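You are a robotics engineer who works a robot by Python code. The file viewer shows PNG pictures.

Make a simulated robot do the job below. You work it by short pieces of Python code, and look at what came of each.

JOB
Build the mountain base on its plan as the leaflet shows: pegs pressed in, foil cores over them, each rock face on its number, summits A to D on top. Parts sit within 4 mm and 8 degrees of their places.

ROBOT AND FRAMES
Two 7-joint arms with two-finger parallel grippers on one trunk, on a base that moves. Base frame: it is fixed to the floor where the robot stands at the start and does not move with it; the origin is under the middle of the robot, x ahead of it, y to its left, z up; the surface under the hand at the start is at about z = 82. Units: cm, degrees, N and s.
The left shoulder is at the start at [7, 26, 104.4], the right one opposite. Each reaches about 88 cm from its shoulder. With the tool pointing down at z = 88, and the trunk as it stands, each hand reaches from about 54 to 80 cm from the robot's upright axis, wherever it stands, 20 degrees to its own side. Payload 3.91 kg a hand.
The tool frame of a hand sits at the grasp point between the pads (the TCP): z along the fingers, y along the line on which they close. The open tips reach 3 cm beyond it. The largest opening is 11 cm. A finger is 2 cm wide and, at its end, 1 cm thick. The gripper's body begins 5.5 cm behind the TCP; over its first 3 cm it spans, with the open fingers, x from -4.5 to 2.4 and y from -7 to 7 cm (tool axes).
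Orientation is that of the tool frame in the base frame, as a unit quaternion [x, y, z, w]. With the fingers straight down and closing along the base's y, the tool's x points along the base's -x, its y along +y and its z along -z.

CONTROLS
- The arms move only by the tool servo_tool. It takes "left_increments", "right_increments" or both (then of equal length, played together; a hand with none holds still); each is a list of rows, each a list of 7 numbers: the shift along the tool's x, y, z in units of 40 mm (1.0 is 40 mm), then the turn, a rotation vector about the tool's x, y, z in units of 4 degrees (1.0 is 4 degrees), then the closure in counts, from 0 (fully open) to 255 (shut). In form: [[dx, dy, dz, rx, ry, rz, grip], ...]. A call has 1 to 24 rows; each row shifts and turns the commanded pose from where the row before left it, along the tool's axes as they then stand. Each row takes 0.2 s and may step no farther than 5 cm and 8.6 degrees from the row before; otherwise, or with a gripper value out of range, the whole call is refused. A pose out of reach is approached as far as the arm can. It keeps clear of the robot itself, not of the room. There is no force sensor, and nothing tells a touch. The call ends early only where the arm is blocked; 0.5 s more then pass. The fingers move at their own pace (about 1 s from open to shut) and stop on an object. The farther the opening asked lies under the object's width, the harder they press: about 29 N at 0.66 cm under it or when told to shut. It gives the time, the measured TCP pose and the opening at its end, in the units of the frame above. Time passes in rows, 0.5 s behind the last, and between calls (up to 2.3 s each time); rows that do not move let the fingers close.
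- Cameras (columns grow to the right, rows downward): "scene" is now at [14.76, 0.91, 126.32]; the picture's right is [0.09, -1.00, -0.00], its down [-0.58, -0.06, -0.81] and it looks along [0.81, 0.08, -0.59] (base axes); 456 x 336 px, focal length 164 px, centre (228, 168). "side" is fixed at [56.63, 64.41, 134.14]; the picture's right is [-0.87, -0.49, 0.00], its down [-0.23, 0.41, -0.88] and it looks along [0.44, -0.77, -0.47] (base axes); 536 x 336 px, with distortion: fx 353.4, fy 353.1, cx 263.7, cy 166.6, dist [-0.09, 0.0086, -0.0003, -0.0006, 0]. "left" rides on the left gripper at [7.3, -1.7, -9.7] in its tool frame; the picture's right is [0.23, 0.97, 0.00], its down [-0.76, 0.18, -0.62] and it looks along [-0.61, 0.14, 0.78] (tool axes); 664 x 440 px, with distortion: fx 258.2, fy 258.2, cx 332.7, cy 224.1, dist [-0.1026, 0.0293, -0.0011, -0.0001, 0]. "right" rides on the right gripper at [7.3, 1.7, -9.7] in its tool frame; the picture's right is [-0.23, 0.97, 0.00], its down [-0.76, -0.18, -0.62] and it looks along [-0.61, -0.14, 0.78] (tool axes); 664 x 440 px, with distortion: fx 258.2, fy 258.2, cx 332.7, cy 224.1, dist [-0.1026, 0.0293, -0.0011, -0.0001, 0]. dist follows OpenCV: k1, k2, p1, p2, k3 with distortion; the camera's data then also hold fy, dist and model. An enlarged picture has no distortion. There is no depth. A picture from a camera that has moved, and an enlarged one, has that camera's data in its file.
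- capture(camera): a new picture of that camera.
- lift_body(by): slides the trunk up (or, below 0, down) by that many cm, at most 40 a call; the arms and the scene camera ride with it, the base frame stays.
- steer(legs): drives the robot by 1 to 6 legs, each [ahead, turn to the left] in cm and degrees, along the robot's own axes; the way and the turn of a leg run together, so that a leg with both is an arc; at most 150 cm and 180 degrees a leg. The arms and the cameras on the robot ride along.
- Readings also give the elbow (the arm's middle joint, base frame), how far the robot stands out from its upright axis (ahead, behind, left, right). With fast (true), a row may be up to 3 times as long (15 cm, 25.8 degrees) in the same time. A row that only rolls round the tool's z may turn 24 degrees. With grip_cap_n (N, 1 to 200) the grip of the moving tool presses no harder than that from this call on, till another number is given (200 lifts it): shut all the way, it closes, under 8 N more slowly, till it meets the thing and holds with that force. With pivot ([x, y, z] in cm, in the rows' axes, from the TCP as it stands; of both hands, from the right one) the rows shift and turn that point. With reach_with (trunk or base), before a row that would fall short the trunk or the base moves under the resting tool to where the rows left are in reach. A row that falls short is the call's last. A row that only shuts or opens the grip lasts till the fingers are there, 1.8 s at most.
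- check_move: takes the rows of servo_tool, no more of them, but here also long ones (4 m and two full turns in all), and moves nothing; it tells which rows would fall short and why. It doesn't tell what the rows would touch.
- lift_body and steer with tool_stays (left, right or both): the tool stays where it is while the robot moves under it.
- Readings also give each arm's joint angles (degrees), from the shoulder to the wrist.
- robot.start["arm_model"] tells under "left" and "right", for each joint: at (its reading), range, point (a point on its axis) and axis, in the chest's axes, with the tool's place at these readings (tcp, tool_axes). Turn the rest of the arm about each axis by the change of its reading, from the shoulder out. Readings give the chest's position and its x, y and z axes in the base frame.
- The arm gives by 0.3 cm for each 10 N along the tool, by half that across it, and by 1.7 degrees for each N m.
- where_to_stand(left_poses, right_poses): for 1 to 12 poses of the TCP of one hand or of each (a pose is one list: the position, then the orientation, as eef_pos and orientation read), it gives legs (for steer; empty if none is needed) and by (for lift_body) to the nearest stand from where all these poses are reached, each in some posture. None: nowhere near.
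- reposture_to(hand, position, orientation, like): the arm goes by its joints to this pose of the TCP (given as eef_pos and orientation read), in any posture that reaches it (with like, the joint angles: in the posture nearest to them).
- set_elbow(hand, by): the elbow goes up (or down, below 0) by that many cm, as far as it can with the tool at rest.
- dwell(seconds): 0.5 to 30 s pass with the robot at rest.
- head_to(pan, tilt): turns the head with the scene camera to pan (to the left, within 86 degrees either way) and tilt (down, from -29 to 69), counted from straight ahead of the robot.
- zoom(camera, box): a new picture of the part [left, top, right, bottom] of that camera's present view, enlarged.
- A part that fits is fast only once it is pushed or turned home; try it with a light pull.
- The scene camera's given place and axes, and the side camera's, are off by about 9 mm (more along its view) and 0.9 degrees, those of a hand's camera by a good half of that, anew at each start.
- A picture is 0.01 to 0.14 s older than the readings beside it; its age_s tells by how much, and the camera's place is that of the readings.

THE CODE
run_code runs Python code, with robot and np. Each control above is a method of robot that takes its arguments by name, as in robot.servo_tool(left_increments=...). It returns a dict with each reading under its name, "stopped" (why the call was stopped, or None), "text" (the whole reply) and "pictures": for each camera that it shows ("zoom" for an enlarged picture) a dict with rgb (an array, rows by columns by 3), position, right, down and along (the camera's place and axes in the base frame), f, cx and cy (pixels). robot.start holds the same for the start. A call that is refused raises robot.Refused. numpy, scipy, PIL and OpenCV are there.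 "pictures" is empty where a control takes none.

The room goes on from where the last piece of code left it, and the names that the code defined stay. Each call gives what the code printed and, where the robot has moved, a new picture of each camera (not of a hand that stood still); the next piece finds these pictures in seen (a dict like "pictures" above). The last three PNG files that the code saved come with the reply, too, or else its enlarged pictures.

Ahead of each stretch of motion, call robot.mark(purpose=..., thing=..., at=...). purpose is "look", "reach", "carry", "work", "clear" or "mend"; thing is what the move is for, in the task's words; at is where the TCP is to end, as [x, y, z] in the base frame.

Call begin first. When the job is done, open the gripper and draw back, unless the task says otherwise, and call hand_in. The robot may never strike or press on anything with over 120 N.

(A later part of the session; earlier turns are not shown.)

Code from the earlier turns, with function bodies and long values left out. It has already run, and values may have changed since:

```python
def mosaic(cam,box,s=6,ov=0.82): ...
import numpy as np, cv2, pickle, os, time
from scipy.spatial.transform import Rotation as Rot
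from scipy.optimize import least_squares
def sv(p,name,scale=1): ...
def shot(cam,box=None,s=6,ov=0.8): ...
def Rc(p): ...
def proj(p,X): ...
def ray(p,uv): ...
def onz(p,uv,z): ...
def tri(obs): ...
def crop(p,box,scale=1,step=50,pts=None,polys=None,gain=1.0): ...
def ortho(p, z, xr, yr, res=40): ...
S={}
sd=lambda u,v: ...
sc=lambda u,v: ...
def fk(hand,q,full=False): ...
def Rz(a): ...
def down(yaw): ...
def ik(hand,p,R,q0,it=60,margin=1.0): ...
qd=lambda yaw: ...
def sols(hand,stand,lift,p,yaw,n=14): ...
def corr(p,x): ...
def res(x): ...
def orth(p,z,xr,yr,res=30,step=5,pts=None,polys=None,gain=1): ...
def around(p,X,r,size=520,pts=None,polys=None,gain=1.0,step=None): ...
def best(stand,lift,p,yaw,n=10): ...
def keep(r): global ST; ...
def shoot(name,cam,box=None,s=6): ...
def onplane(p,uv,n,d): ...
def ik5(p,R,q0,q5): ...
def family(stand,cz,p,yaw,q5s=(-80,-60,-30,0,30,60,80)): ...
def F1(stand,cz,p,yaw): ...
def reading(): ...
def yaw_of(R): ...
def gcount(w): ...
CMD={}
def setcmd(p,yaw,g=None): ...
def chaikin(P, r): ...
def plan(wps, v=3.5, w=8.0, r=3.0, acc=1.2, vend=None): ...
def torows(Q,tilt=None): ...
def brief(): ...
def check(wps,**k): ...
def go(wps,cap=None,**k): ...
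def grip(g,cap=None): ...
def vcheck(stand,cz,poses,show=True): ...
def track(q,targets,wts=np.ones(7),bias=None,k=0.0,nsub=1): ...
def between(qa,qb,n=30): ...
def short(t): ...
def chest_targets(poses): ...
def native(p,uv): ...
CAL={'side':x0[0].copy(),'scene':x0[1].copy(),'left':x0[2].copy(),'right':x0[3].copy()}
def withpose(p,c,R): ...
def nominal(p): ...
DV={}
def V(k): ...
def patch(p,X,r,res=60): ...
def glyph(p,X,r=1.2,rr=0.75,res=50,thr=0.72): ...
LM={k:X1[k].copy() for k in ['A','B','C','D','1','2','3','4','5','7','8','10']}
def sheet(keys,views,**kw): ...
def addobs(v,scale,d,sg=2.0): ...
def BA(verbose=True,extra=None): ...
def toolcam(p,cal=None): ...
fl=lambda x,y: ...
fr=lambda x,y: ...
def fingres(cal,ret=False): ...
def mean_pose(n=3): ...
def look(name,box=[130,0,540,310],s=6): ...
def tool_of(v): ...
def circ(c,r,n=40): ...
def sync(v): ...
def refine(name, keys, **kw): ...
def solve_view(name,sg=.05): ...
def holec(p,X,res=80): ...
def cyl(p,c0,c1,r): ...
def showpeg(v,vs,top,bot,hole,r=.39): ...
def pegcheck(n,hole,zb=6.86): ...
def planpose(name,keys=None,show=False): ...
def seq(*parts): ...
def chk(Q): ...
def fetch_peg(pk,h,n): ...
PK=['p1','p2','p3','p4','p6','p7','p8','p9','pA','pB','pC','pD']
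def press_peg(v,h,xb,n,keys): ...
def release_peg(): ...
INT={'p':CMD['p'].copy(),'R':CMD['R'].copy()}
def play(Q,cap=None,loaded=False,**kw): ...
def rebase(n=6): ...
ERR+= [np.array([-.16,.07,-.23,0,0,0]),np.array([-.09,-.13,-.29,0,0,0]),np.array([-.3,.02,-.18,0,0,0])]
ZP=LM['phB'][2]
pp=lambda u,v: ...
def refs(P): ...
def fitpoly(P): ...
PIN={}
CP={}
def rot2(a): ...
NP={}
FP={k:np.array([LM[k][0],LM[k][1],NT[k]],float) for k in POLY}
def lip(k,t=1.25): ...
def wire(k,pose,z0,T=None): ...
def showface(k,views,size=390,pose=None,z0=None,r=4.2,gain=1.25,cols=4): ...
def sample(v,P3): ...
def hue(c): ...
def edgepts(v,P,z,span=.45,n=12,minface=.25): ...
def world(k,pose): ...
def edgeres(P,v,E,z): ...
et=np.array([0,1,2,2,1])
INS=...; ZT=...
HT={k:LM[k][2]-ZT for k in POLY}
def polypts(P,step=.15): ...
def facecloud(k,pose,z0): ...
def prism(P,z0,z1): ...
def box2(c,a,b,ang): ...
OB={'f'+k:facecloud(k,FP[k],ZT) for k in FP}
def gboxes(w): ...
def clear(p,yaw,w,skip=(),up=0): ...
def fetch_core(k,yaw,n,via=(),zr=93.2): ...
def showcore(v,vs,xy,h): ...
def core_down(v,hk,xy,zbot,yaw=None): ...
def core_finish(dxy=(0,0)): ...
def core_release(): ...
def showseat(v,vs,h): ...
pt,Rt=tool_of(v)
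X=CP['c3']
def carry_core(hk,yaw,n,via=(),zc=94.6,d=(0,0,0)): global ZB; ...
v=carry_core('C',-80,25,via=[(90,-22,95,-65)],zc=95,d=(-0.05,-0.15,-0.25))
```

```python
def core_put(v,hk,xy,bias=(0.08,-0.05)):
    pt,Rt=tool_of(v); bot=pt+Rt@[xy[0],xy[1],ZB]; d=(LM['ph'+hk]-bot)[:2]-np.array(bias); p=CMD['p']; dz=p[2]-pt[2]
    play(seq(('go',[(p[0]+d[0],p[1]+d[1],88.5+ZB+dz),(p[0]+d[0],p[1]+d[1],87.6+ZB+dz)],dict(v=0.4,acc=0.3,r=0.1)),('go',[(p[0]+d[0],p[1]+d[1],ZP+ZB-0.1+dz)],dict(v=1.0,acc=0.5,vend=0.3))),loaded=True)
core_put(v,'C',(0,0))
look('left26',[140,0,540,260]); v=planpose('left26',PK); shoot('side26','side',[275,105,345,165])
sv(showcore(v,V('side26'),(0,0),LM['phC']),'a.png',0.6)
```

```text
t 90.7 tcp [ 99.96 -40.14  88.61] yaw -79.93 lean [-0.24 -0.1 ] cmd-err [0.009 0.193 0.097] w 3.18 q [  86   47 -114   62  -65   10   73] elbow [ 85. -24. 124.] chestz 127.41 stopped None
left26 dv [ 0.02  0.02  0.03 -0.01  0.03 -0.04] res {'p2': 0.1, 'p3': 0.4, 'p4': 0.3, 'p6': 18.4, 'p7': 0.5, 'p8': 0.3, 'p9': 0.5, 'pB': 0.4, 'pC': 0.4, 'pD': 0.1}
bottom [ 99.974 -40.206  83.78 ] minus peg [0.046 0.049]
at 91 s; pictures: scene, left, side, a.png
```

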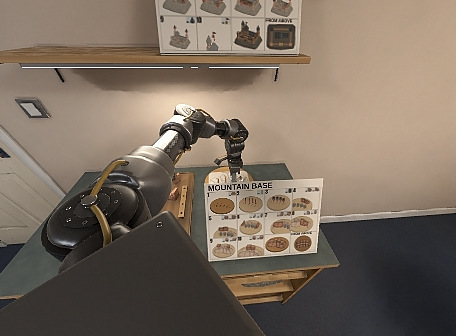

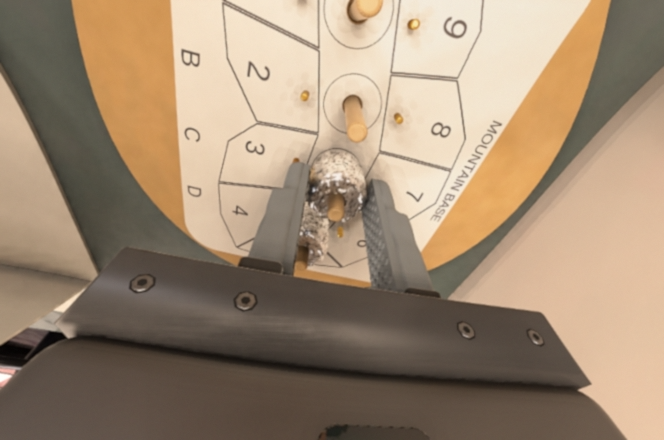

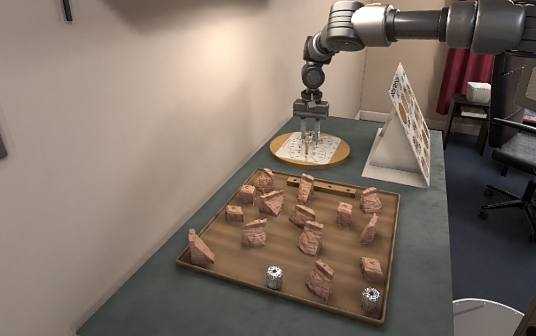

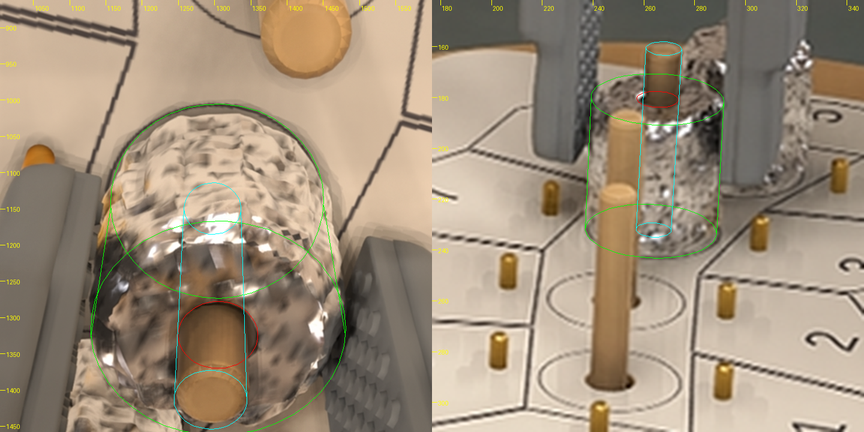

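```python
core_release()
v=fetch_core('c2',-80,27,via=[(96,-28,94.5)],zr=94); pt,Rt=tool_of(v)
def showgrab(v,k):
    pt,Rt=tool_of(v); X=CP[k]; print('core minus tcp',X-pt)
    sv(around(v,X,3.2,500,polys=[(q,(0,255,0)) for q in cyl(v,X,np.r_[X[:2],ZT],1.5)]+[proj(v,circ(X,.47)),proj(v,circ(np.r_[pt[:2],X[2]],.1))]),'a.png')
showgrab(v,'c2')
```

```text
t 92.2 tcp [ 99.87 -40.24  93.19] yaw -79.93 lean [-0.16 -0.01] cmd-err [-0.081  0.093 -0.01 ] w 4.43 q [  92   49 -113   65  -70   10   74] elbow [ 85. -23. 127.] chestz 127.4 stopped None
23 rows ok
t 97.2 tcp [80.53 20.41 87.66] yaw -79.93 lean [-0.16 -0.01] cmd-err [-0.177  0.07   0.26 ] w 4.43 q [  85  116 -126   68  -52   16   13] elbow [ 62.  12. 127.] chestz 127.38 stopped None
core minus tcp [ 0.182 -0.125 -1.839]
at 97 s; pictures: scene, left, side, a.png
```

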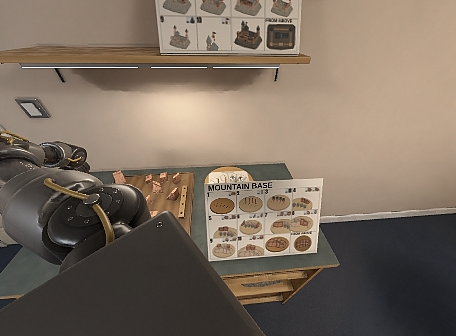

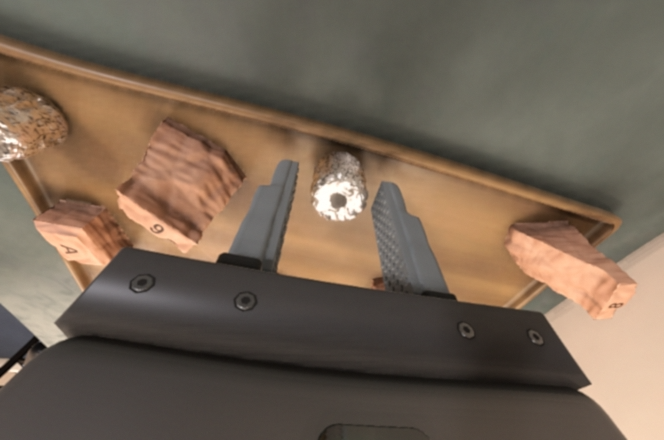

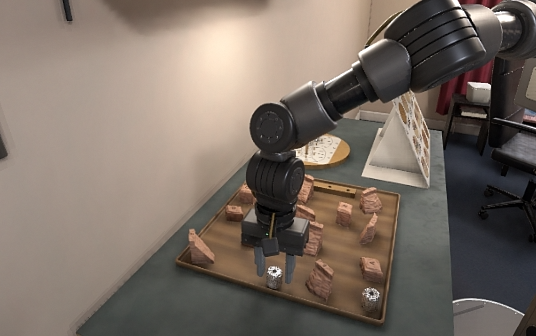

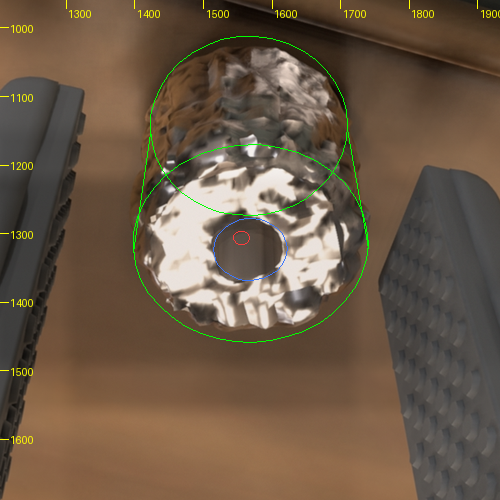

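```python
shoot('left27b','left',[490,200,664,340])
v=carry_core('B',-80,27,via=[(94,-20,96)],zc=95.6,d=(0.17,-0.1,-0.25)); sv(showcore(v,V('side27'),(0.0,0),LM['phB']),'a.png')
print(np.array(ERR)[8:].round(2))
```

```text
t 98.5 tcp [80.74 20.21 87.35] yaw -79.93 lean [-0.25  0.06] cmd-err [-0.137 -0.03   0.2  ] w 3.19 q [  85  116 -127   68  -52   16   13] elbow [ 62.  12. 127.] chestz 127.38 stopped None
23 rows ok
t 103.6 tcp [ 99.04 -36.27  94.09] yaw -79.93 lean [-0.18  0.15] cmd-err [-0.1    0.065  0.319] w 3.19 q [  94   56 -114   74  -70    8   74] elbow [ 85. -19. 128.] chestz 127.61 stopped None
ZB 4.871163101665218
left27 dv [ 0.04 -0.04  0.08  0.   -0.    0.03] res {'p1': 0.5, 'p2': 0.3, 'p3': 0.2, 'p4': 0.3, 'p6': 0.2, 'p8': 0.4, 'p9': 0.5, 'pA': 0.7, 'pB': 0.3, 'pC': 0.2, 'pD': 0.4}
bottom [ 99.074 -36.215  89.14 ] minus peg [-0.066  0.12 ]
[[-0.09 -0.22 -0.02 -0.32 -0.21 -0.08]
 [-0.02 -0.   -0.12 -0.39 -0.13 -0.07]
 [-0.03 -0.16 -0.23 -0.34 -0.02 -0.17]
 [-0.24 -0.05 -0.28 -0.39  0.06  0.05]
 [-0.23 -0.05 -0.24 -0.3  -0.01  0.05]
 [-0.21 -0.04 -0.31 -0.34  0.06 -0.01]
 [-0.17 -0.14 -0.37 -0.27  0.15 -0.01]
 [-0.22 -0.03  0.1  -0.18  0.08 -0.01]]
at 104 s; pictures: scene, left, side, a.png
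```

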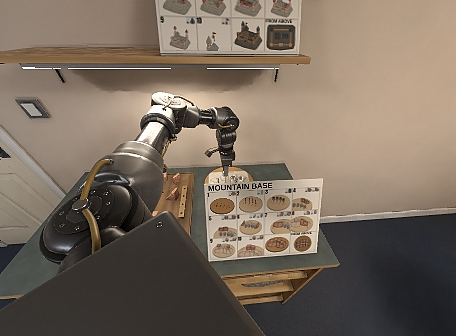

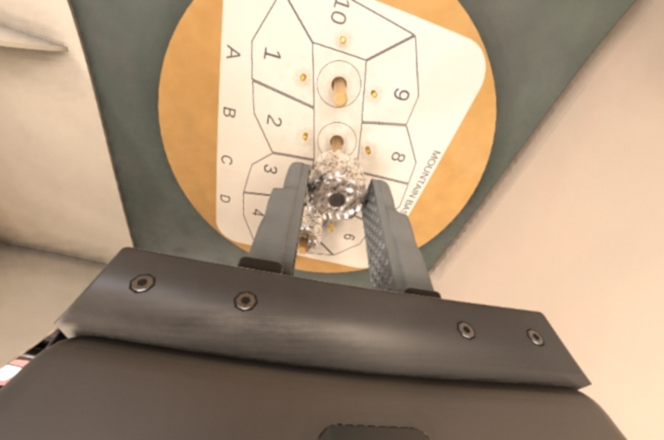

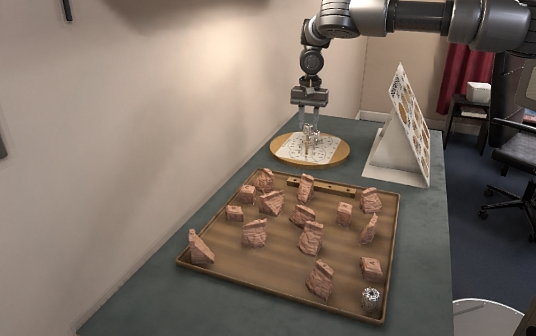

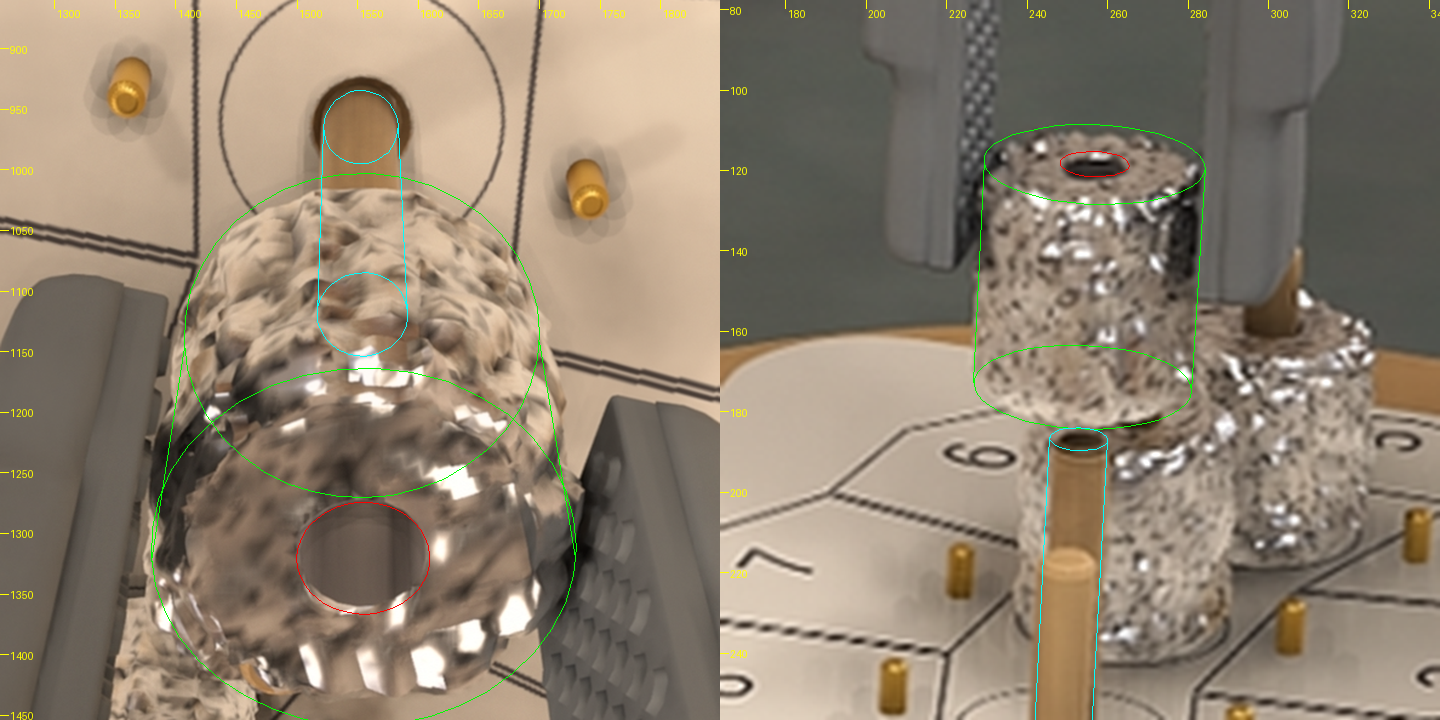

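```python
def torows(Q,tilt=None):
    p,R=CMD['p'].copy(),CMD['R'].copy(); Rb=R@INT['R'].T; rows=[]
    for q in Q:
        R2=down(q[3])
        rows.append([float(x) for x in np.r_[(Rb.T@R).T@(q[:3]-p)/4,Rot.from_matrix(R.T@R2).as_rotvec(degrees=True)/4,np.clip(round(q[4]),0,255)]])
        p,R=q[:3],R2
    return rows
def core_put(v,hk,xy,bias=(0.06,-0.03)):
    pt,Rt=tool_of(v); bot=pt+Rt@[xy[0],xy[1],ZB]; d=(LM['ph'+hk]-bot)[:2]-np.array(bias); p=CMD['p']; dz=p[2]-pt[2]+(ST['chest position'][2]-127.41)*.7
    play(seq(('go',[(p[0]+d[0],p[1]+d[1],88.5+ZB+dz),(p[0]+d[0],p[1]+d[1],87.6+ZB+dz)],dict(v=0.4,acc=0.3,r=0.1)),('go',[(p[0]+d[0],p[1]+d[1],ZP+ZB-0.1+dz)],dict(v=1.0,acc=0.5,vend=0.3))),loaded=True)
core_put(v,'B',(0.02,0))
look('left28',[140,0,540,260]); v=planpose('left28',['p1','p2','p3','p8','p9','pA','pB','pC','pD']); shoot('side28','side',[275,105,345,165])
sv(showcore(v,V('side28'),(0,0),LM['phB']),'a.png',0.6)
```

```text
t 106.3 tcp [ 99.05 -36.24  88.76] yaw -79.93 lean [-0.09  0.07] cmd-err [-0.099  0.204  0.296] w 3.19 q [  87   54 -114   69  -64    7   73] elbow [ 85. -20. 125.] chestz 127.61 stopped None
left28 dv [-0.01 -0.    0.04 -0.   -0.01  0.01] res {'p1': 0.1, 'p2': 0.2, 'p3': 0.3, 'p8': 0.2, 'p9': 0.2, 'pA': 0.2, 'pB': 0.2, 'pC': 0.2, 'pD': 0.5}
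bottom [ 99.041 -36.291  83.776] minus peg [-0.098  0.044]
at 106 s; pictures: scene, left, side, a.png
```

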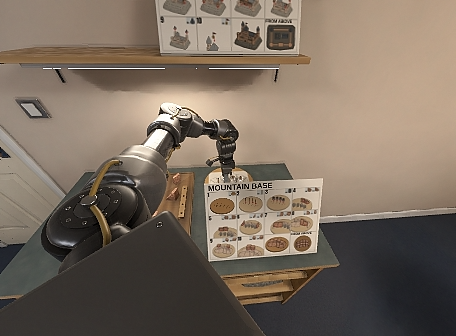

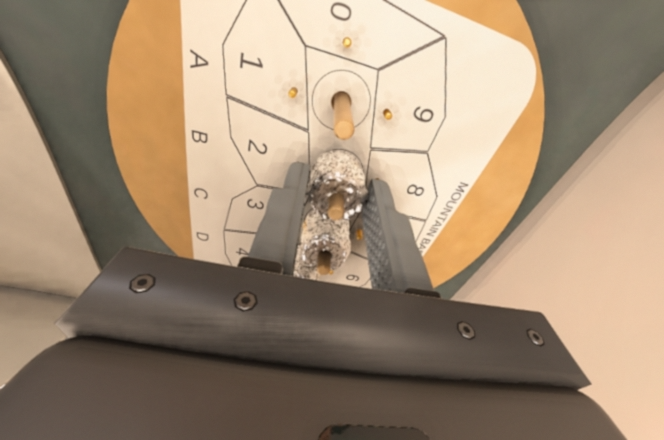

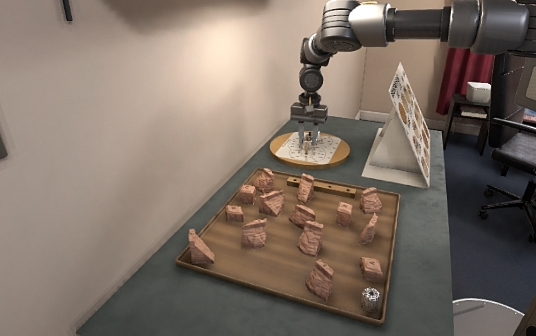

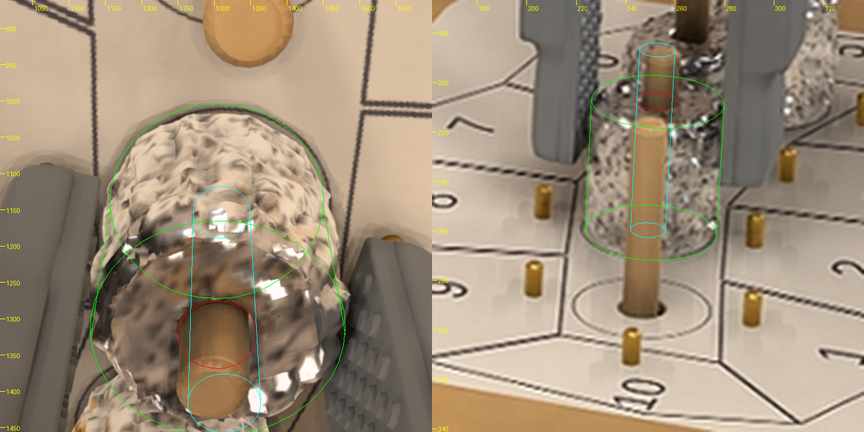

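```python
core_release(); look('left29',[100,0,560,300])
v=fetch_core('c1',-80,30,via=[(92,-22,94.5)],zr=94); showgrab(v,'c1')
```

```text
t 108.1 tcp [ 98.99 -36.34  93.2 ] yaw -79.93 lean [-0.18  0.15] cmd-err [-0.159  0.104  0.   ] w 4.39 q [  92   56 -112   73  -71    7   74] elbow [ 85. -19. 127.] chestz 127.57 stopped None
23 rows ok
t 113.0 tcp [63.11 16.81 87.25] yaw -79.86 lean [ 0.09 -0.07] cmd-err [-0.058 -0.113 -0.15 ] w 4.39 q [  77  138 -130  102  -40    1   16] elbow [ 48.  15. 131.] chestz 127.34 stopped None
core minus tcp [ 0.023  0.059 -1.575]
at 113 s; pictures: scene, left, side, a.png
```

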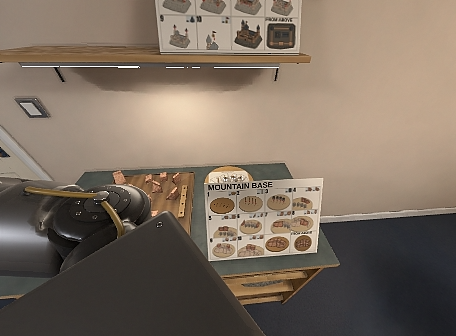

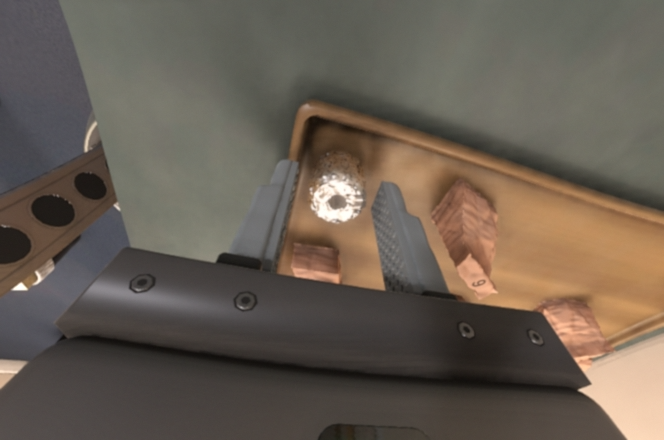

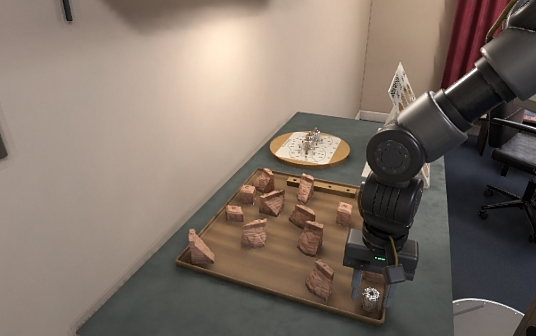

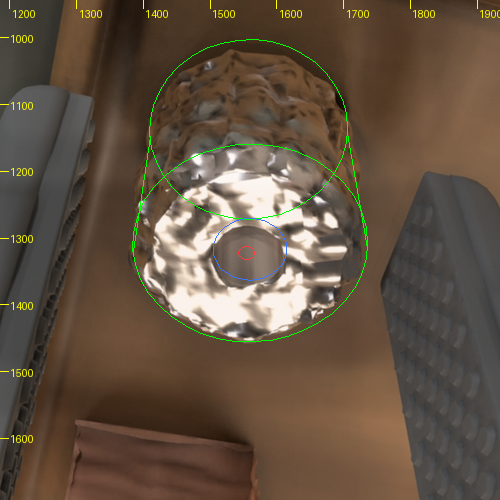

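```python
v=carry_core('A',-80,30,via=[(90,-18,96)],zc=95.6); sv(showcore(v,V('side30'),(0.0,0),LM['phA']),'a.png')
```

```text
t 114.4 tcp [63.06 16.82 87.21] yaw -79.86 lean [ 0.09 -0.07] cmd-err [-0.108 -0.103 -0.19 ] w 3.14 q [  77  138 -130  102  -40    1   16] elbow [ 48.  15. 131.] chestz 127.34 stopped None
23 rows ok
t 119.8 tcp [ 97.69 -32.44  93.68] yaw -80.02 lean [ 0.09 -0.07] cmd-err [0.088 0.068 0.071] w 3.1 q [  89   63 -104   80  -75    2   73] elbow [ 84. -14. 126.] chestz 127.58 stopped None
ZB 4.709161652827376
left30 dv [-0.01 -0.03 -0.05  0.   -0.02  0.02] res {'p1': 0.4, 'p2': 0.1, 'p6': 0.8, 'p9': 0.2, 'pA': 0.4, 'pB': 0.2, 'pC': 0.3, 'pD': 0.4}
bottom [ 97.59  -32.453  88.993] minus peg [-0.012  0.055]
at 120 s; pictures: scene, left, side, a.png
```

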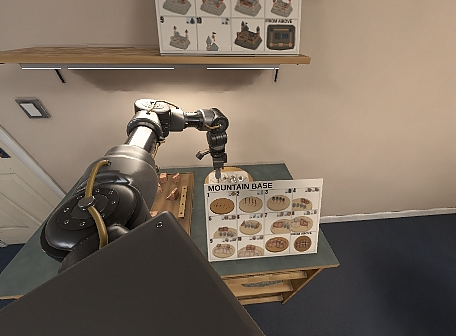

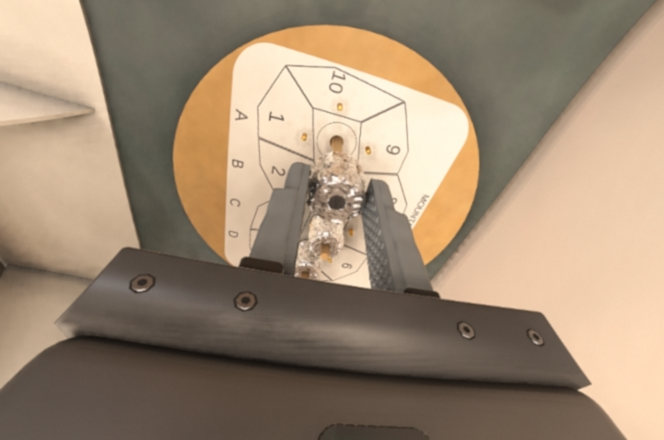

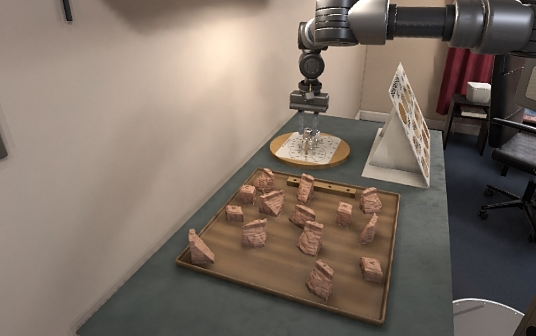

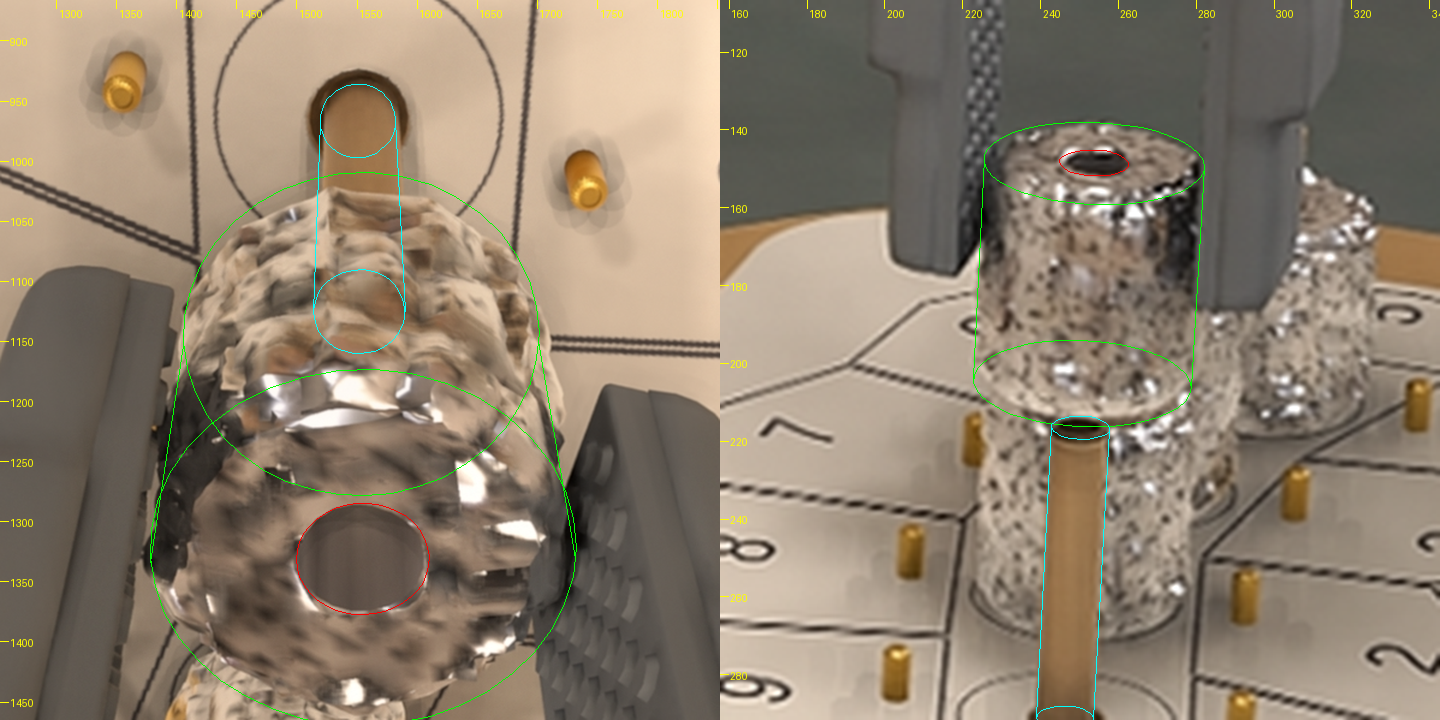

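```python
core_put(v,'A',(-0.03,0),bias=(0.0,0.0))
look('left31',[140,0,540,260]); v=planpose('left31',['p1','p9','pA','pB','pC']); shoot('side31','side',[275,105,345,165])
a=showcore(v,V('side31'),(0,0),LM['phA'])
assert abs(tool_of(v)[0][2]-ZB-ZP)<0.15
p=CMD['p']; robot.mark(purpose='clear',thing='foil core',at=[float(p[0]),float(p[1]),93.2])
play(seq(('grip',gcount(4.4)),('go',[(p[0],p[1],93.2)],dict(v=2.5))))
look('left32',[100,0,560,300]); v=planpose('left32',PK); shoot('side32','side',[265,115,355,170])
for k in 'ABCD': OB['core'+k]=prism(circ(LM['ph'+k],1.6,24)[:-1,:2],ZP,ZP+3.3)
for k in CP: OB.pop(k)
v=V('side32'); sv(around(v,LM['phB']+[0,0,1],9,900,polys=[proj(v,circ(LM['ph'+k]+[0,0,4.5],.4)) for k in 'ABCD']),'a.png')
```

```text
t 122.2 tcp [ 97.53 -32.53  88.43] yaw -79.86 lean [ 0.09 -0.07] cmd-err [-0.078  0.003  0.003] w 3.1 q [  82   61 -105   76  -68    1   72] elbow [ 84. -16. 124.] chestz 127.6 stopped None
left31 dv [0.03 0.01 0.03 0.   0.01 0.02] res {'p1': 0.4, 'p9': 0.5, 'pA': 0.2, 'pB': 0.2, 'pC': 0.9}
bottom [ 97.59  -32.495  83.767] minus peg [-0.011  0.012]
t 124.0 tcp [ 97.73 -32.54  93.11] yaw -79.86 lean [ 0.09 -0.07] cmd-err [ 0.122 -0.007 -0.09 ] w 4.42 q [  90   63 -107   80  -73    3   74] elbow [ 84. -14. 126.] chestz 127.6 stopped None
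left32 dv [-0.06 -0.03 -0.02  0.01 -0.01 -0.02] res {'p1': 0.6, 'p6': 0.6, 'p9': 0.5, 'pA': 0.5, 'pB': 1.0, 'pC': 0.9, 'pD': 9.4}
at 124 s; pictures: scene, left, side, a.png
```

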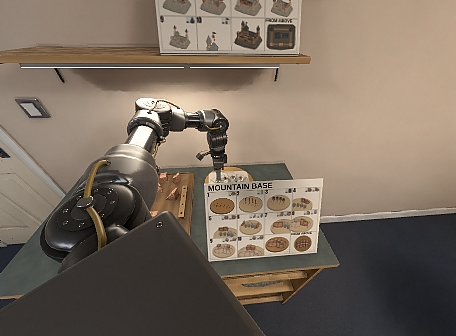

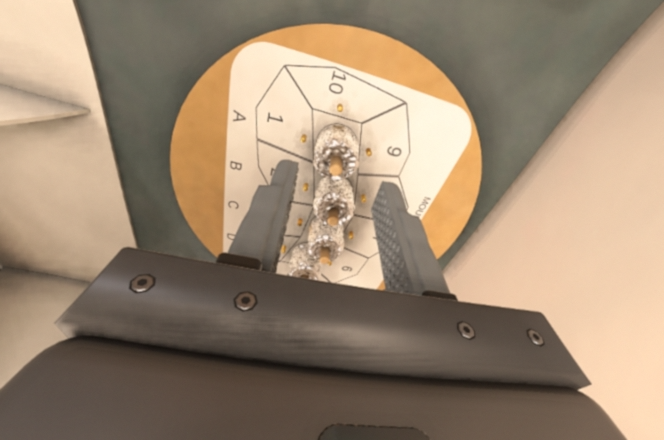

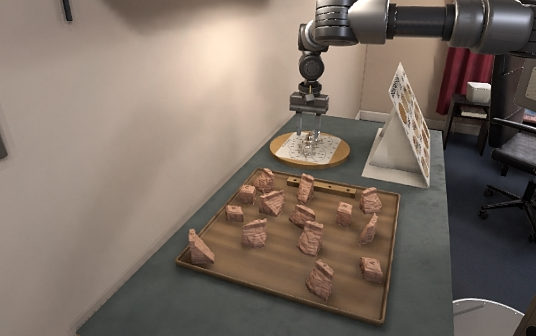

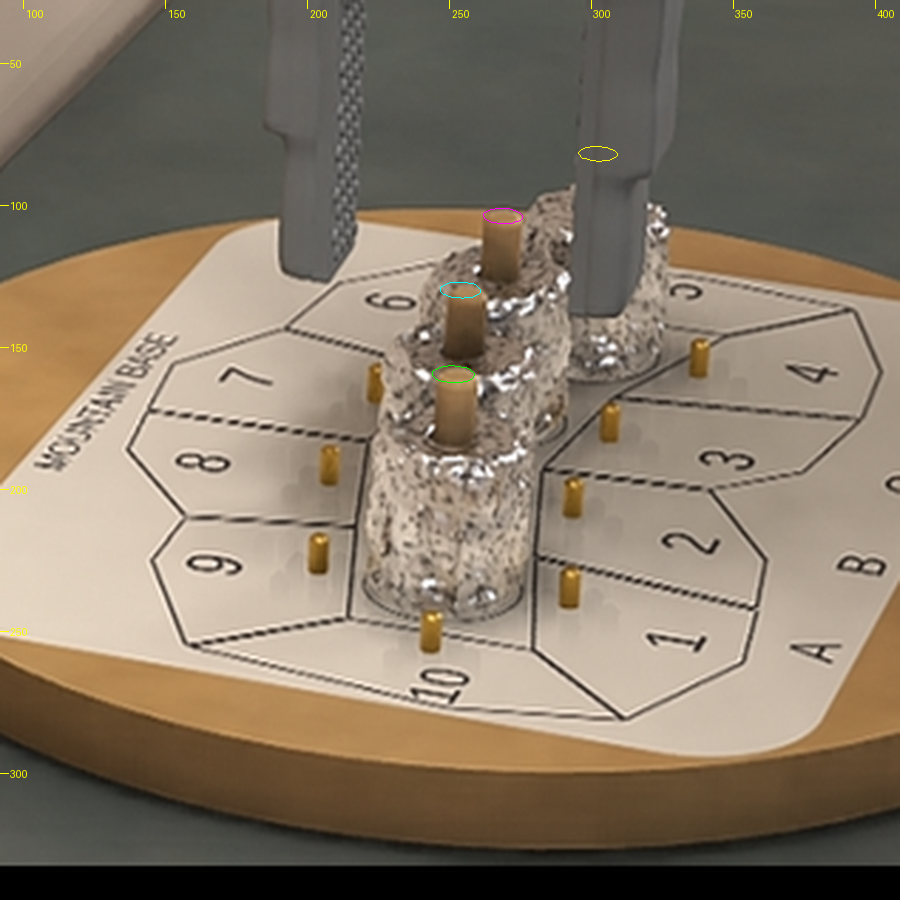

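```python
planpose('left29',['p1','p2','p3','p9','pA','pB','pC','pD'])
rows=[]
for k,vs in [('A',['left21','left32','side21','side32']),('B',['left18','left21','left29','left32','side21','side32']),('C',['left15','left18','left29','side21','side32']),('D',['left12','left24','side12','side24'])]:
    c=LM['ph'+k]+[0,0,4.5]; row=[]
    for vn in vs:
        v=V(vn); im=around(v,c,0.9,250,polys=[proj(v,circ(c,.3))],step=0,gain=1.3).copy(); cv2.putText(im,k+' '+vn,(4,14),0,.5,(255,255,255)); row.append(im)
    while len(row)<6: row.append(row[0]*0)
    rows.append(np.hstack(row))
sv(np.vstack(rows),'a.png')
```

```text
left29 dv [ 0.04 -0.02 -0.05  0.01  0.03 -0.03] res {'p1': 0.6, 'p2': 0.4, 'p3': 17.6, 'p9': 1.0, 'pA': 0.5, 'pB': 0.4, 'pC': 0.3, 'pD': 0.0}
at 124 s; pictures: a.png
```

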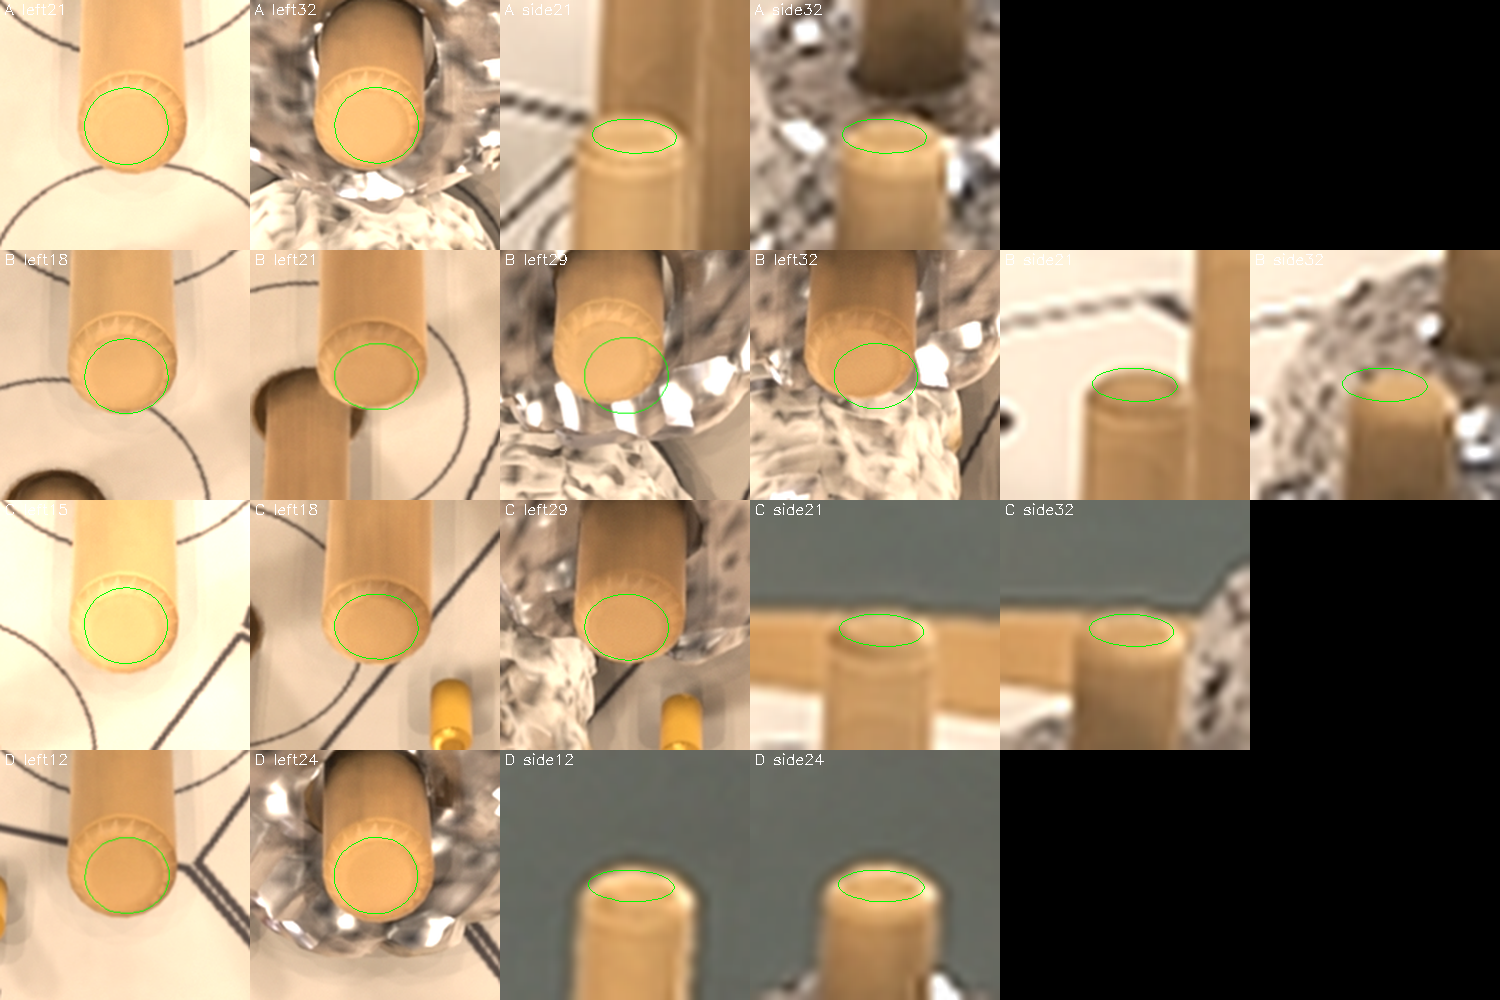

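```python
DEP={k:1.0 for k in FP}; DEP['5']=DEP['10']=0.9
def grasp_pose(k,side):
    # side +1: slope on the tool's -y ; -1: slope on +y
    p=FP[k][:2]+rot2(FP[k][2])@[-0.07,0]
    return np.r_[p,ZT+HT[k]-DEP[k]+3],FP[k][2]+90*side
for k in FP:
    p,y=grasp_pose(k,1); pp_=np.r_[PIN[k]+rot2(NP[k])@[-0.07,0],ZP+HT[k]-DEP[k]+3]
    print(k,p,'yaw %.0f place %.0f'%(y,NP[k]+90),clear(p,y,2.3,skip=['f'+k]),clear(p,y+180,2.3,skip=['f'+k]),'| plan',clear(pp_,NP[k]+90,1.25),clear(pp_,NP[k]+90,1.7))
def reach_face(k,yaw,n,via=(),zr=93.5,**opt):
    global KF,YG
    p,y=grasp_pose(k,1); YG=y+180*round((yaw-y)/180); KF=k; rebase()
    robot.mark(purpose='reach',thing='rock face '+k,at=[float(x) for x in p])
    play(chk(seq(('go',list(via)+[(p[0],p[1],zr,YG,gcount(2.3)),tuple(p)],dict(r=1.2,vend=0.5,**opt)))))
    look('left%do'%n,[100,0,560,300]); v=refine('left%do'%n,[k]); pt,Rt=tool_of(v); print('want-minus-tcp',p-pt,'yaw',YG,yaw_of(Rt))
    sv(showface(k,['left%do'%n],size=700,r=4.5,cols=1),'a.png'); return p-pt
dd=reach_face('6',-119,33,via=[(88,-22,93.5,-95,gcount(3))],zr=92.5)
```

```text
9 [72.477 16.185 89.536] yaw 154 place 112 (5.28, 'sA') (5.28, 'sA') | plan (0.31, 'pegA') (0.09, 'pegA')
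8 [98.949 22.    90.538] yaw -51 place 111 (8.42, 'f1') (8.42, 'f1') | plan (0.61, 'pegB') (0.53, 'pegB')
7 [78.95   5.657 89.936] yaw 176 place 91 (1.76, 'f5') (1.76, 'f5') | plan (0.35, 'pegC') (0.13, 'pegC')
6 [ 72.51  -14.293  89.52 ] yaw 241 place 78 (5.68, 'sB') (5.68, 'sB') | plan (0.26, 'pegD') (0.04, 'pegD')
5 [83.374  0.175 89.125] yaw 165 place 7 (3.01, 'f7') (3.01, 'f7') | plan (0.31, 'coreD') (0.31, 'coreD')
4 [93.959 -0.157 89.329] yaw 244 place 258 (2.14, 'sC') (2.14, 'sC') | plan (0.26, 'pegD') (0.04, 'pegD')
3 [ 88.424 -11.937  90.31 ] yaw 164 place -89 (3.32, 'rack') (3.32, 'rack') | plan (0.46, 'pegC') (0.32, 'pegC')
2 [98.764 -9.689 90.017] yaw 146 place -69 (3.46, 'sC') (3.46, 'sC') | plan (0.3, 'pegB') (0.07, 'pegB')
1 [90.263  9.953 89.243] yaw 227 place -68 (4.99, 'sD') (4.99, 'sD') | plan (0.29, 'pegA') (0.07, 'pegA')
10 [68.306 -2.688 89.231] yaw 91 place 187 (3.34, 'sB') (3.34, 'sB') | plan (0.42, 'coreA') (0.32, 'pegA')
13 rows ok
t 127.4 tcp [ 72.55 -14.12  89.51] yaw -119.07 lean [-0.1  -0.06] cmd-err [ 0.04   0.173 -0.01 ] w 2.29 q [  84  101 -118  135  -63  -23   45] elbow [ 71.   7. 126.] chestz 127.59 stopped None
left33o dv [ 0.01 -0.02 -0.    0.    0.    0.  ] res {'6': 0.2}
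want-minus-tcp [-0.092 -0.222 -0.015] yaw -118.82439197015319 -119.07371114134223
at 127 s; pictures: scene, left, side, a.png
```

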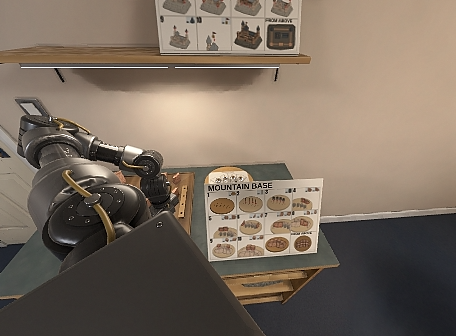

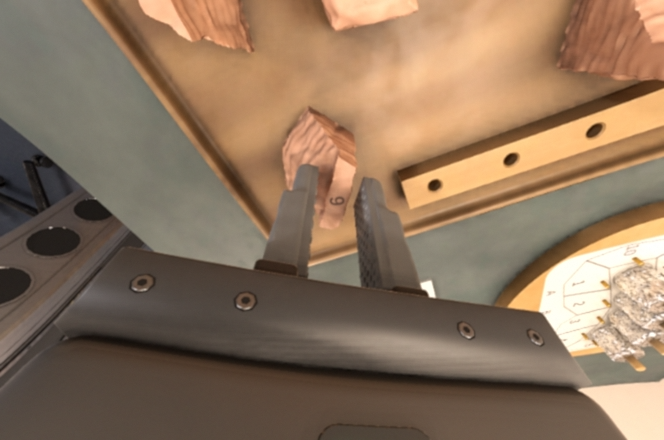

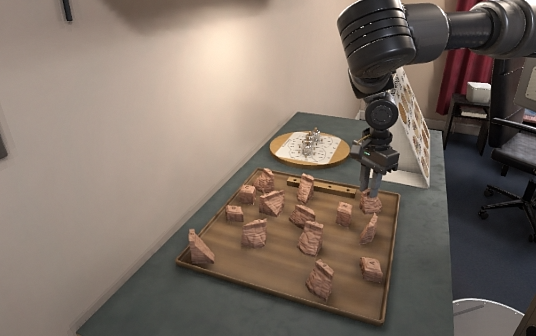

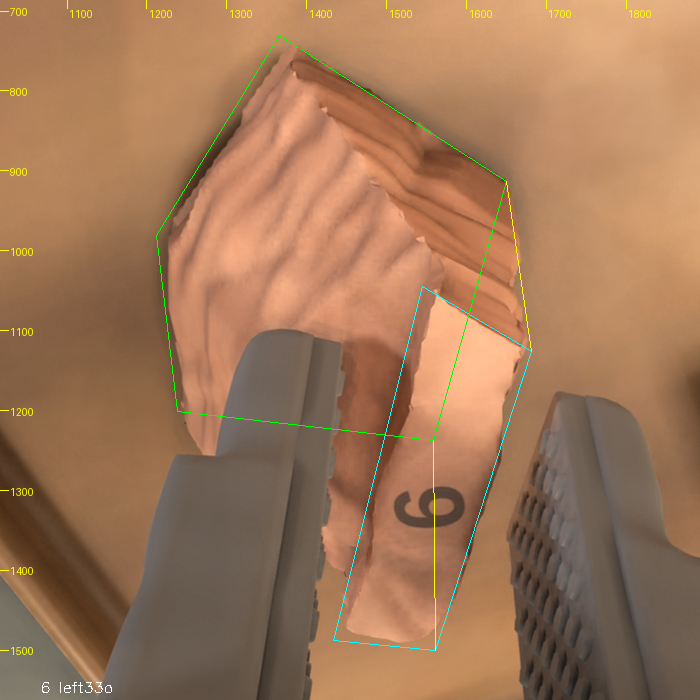

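```python
LAB={k:np.r_[(LM[k][:2]-FP[k][:2])@rot2(FP[k][2]),HT[k]] for k in FP}
def fit_on_floor(k,v,pose,z0,uvlab):
    pose=np.array(pose,float)
    for it in range(2):
        E=edgepts(v,world(k,pose),z0,span=.35); i=np.array([e[0] for e in E],int)
        def f(x):
            r=(edgeres(world(k,x),v,E,z0)+INS[et[i]])/np.array([.03,.03,.06])[et[i]] if E else np.zeros(0)
            l=onz(v,uvlab,z0+HT[k])[0][:2]-(x[:2]+rot2(x[2])@LAB[k][:2]) if uvlab is not None else np.zeros(2)
            return np.r_[r,l/.012,(x-pose0)/[.3,.3,3]]
        pose0=pose.copy(); s=least_squares(f,pose,loss='cauchy',f_scale=2); pose=s.x
    print('edges',np.bincount(i,minlength=5),'res med',np.median(np.abs(s.fun[:-5])).round(2),'label res',(s.fun[-5:-3]*.012).round(3))
    return pose
def T4(R,p): T=np.eye(4); T[:3,:3]=R; T[:3,3]=p; return T
def Tpose(pose,z): return T4(Rz(pose[2]),[pose[0],pose[1],z])
def Ttool(v): p,R=tool_of(v); return T4(R,p)
def close_face(n,d=None,cap=12):
    global TH
    k=KF
    play(seq(('go',[tuple(CMD['p']+d)]),('grip',255)) if d is not None else seq(('grip',255)),cap=cap)
    vo=V('left%do'%n); uo=glyph(vo,np.r_[FP[k][:2]+rot2(FP[k][2])@LAB[k][:2],ZT+HT[k]])[0]; po=fit_on_floor(k,vo,FP[k],ZT,uo)
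    name='left%dg'%n; look(name,[100,0,560,300])
    # register this view on the open one by the tray's unmoved surroundings
    regview(name,'left%do'%n); v=V(name)
    ug=glyph(v,np.r_[tool_of(v)[0][:2]*.3+.7*LM[k][:2],ZT+HT[k]],rr=.6)[0]; pg=fit_on_floor(k,v,FP[k],ZT,ug)
    print('open fit - tray fit',po-FP[k],'| moved by closing',pg-po)
    TH=np.linalg.inv(Ttool(v))@Tpose(pg,ZT); print('in hand',TH[:3,3],'yaw vs tool',pg[2]-yaw_of(tool_of(v)[1]))
    sv(showface(k,[name],size=700,r=4.5,cols=1,pose=pg),'a.png')
def regview(name,ref):
    a,b=V(ref),V(name); Xs=[];U=[]
    c=tool_of(a)[0]
    for dx in np.arange(-16,16.1,2):
        for dy in np.arange(-16,16.1,2):
            if np.hypot(dx,dy)<6.5: continue
            X=np.array([c[0]+dx,c[1]+dy,ZT+1]); L=(X-c)@tool_of(a)[1]
            if L[0]<-3 or L[0]>7: continue
            u=proj(a,X)[0].round().astype(int); w=proj(b,X)[0].round().astype(int)
            def cut(p,u,r):
                hh,ww=p['rgb'].shape[:2]
                if not(r<u[0]<ww-r and r<u[1]<hh-r): return None
                g=p['rgb'][u[1]-r:u[1]+r+1,u[0]-r:u[0]+r+1].astype(np.float32)
                return None if g.sum(2).min()<3 or np.mean(g[...,2]>.93*g[...,0])>.02 else cv2.GaussianBlur(g.mean(2),(0,0),1.2)
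            A,B=cut(a,u,50),cut(b,w,80)
            if A is None or B is None: continue
            gx,gy=cv2.Sobel(A,-1,1,0)/8,cv2.Sobel(A,-1,0,1)/8; ev=np.linalg.eigvalsh([[np.mean(gx*gx),np.mean(gx*gy)],[np.mean(gx*gy),np.mean(gy*gy)]])
            if ev[0]<0.35: continue
            m=cv2.matchTemplate(B,A,cv2.TM_CCOEFF_NORMED); j,i=np.unravel_index(m.argmax(),m.shape)
            if m.max()<.93 or not(0<i<60 and 0<j<60): continue
            sp=lambda l,c_,r:(l-r)/(2*(l-2*c_+r))
            Xs.append(onz(a,u,ZT+2)[0]); U.append(w+[i-30+sp(*m[j,i-1:i+2]),j-30+sp(*m[j-1:j+2,i])])
    if len(Xs)<3: print('regview: few matches'); return
    nm=nominal(S[name]); Xs=np.array(Xs);U=np.array(U)
    s=least_squares(lambda d:np.r_[((proj(corr(corr(nm,d),CAL['left']),Xs)-U)/2).ravel(),d/.06],np.zeros(6),loss='cauchy',f_scale=1.5); DV[name]=s.x
    print('regview',len(Xs),'dv',s.x.round(2),'med px',(2*np.median(np.abs(s.fun[:-6]))).round(2))
close_face(33)
```

```text
t 129.0 tcp [ 72.57 -14.02  89.58] yaw -119.07 lean [-0.1  -0.06] cmd-err [0.06  0.273 0.06 ] w 1.23 q [  84  101 -118  135  -63  -23   45] elbow [ 71.   7. 126.] chestz 127.59 stopped None
edges [0 3 0 0 0] res med 0.19 label res [0.002 0.002]
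regview 3 dv [ 0.01  0.04  0.   -0.01  0.01 -0.01] med px 0.18
edges [0 4 0 0 0] res med 0.18 label res [0. 0.]
open fit - tray fit [ 0.147 -0.044  1.543] | moved by closing [-0.211  0.053 -1.316]
in hand [-0.215 -0.111  7.083] yaw vs tool 270.47833320441094
at 129 s; pictures: scene, left, side, a.png
```

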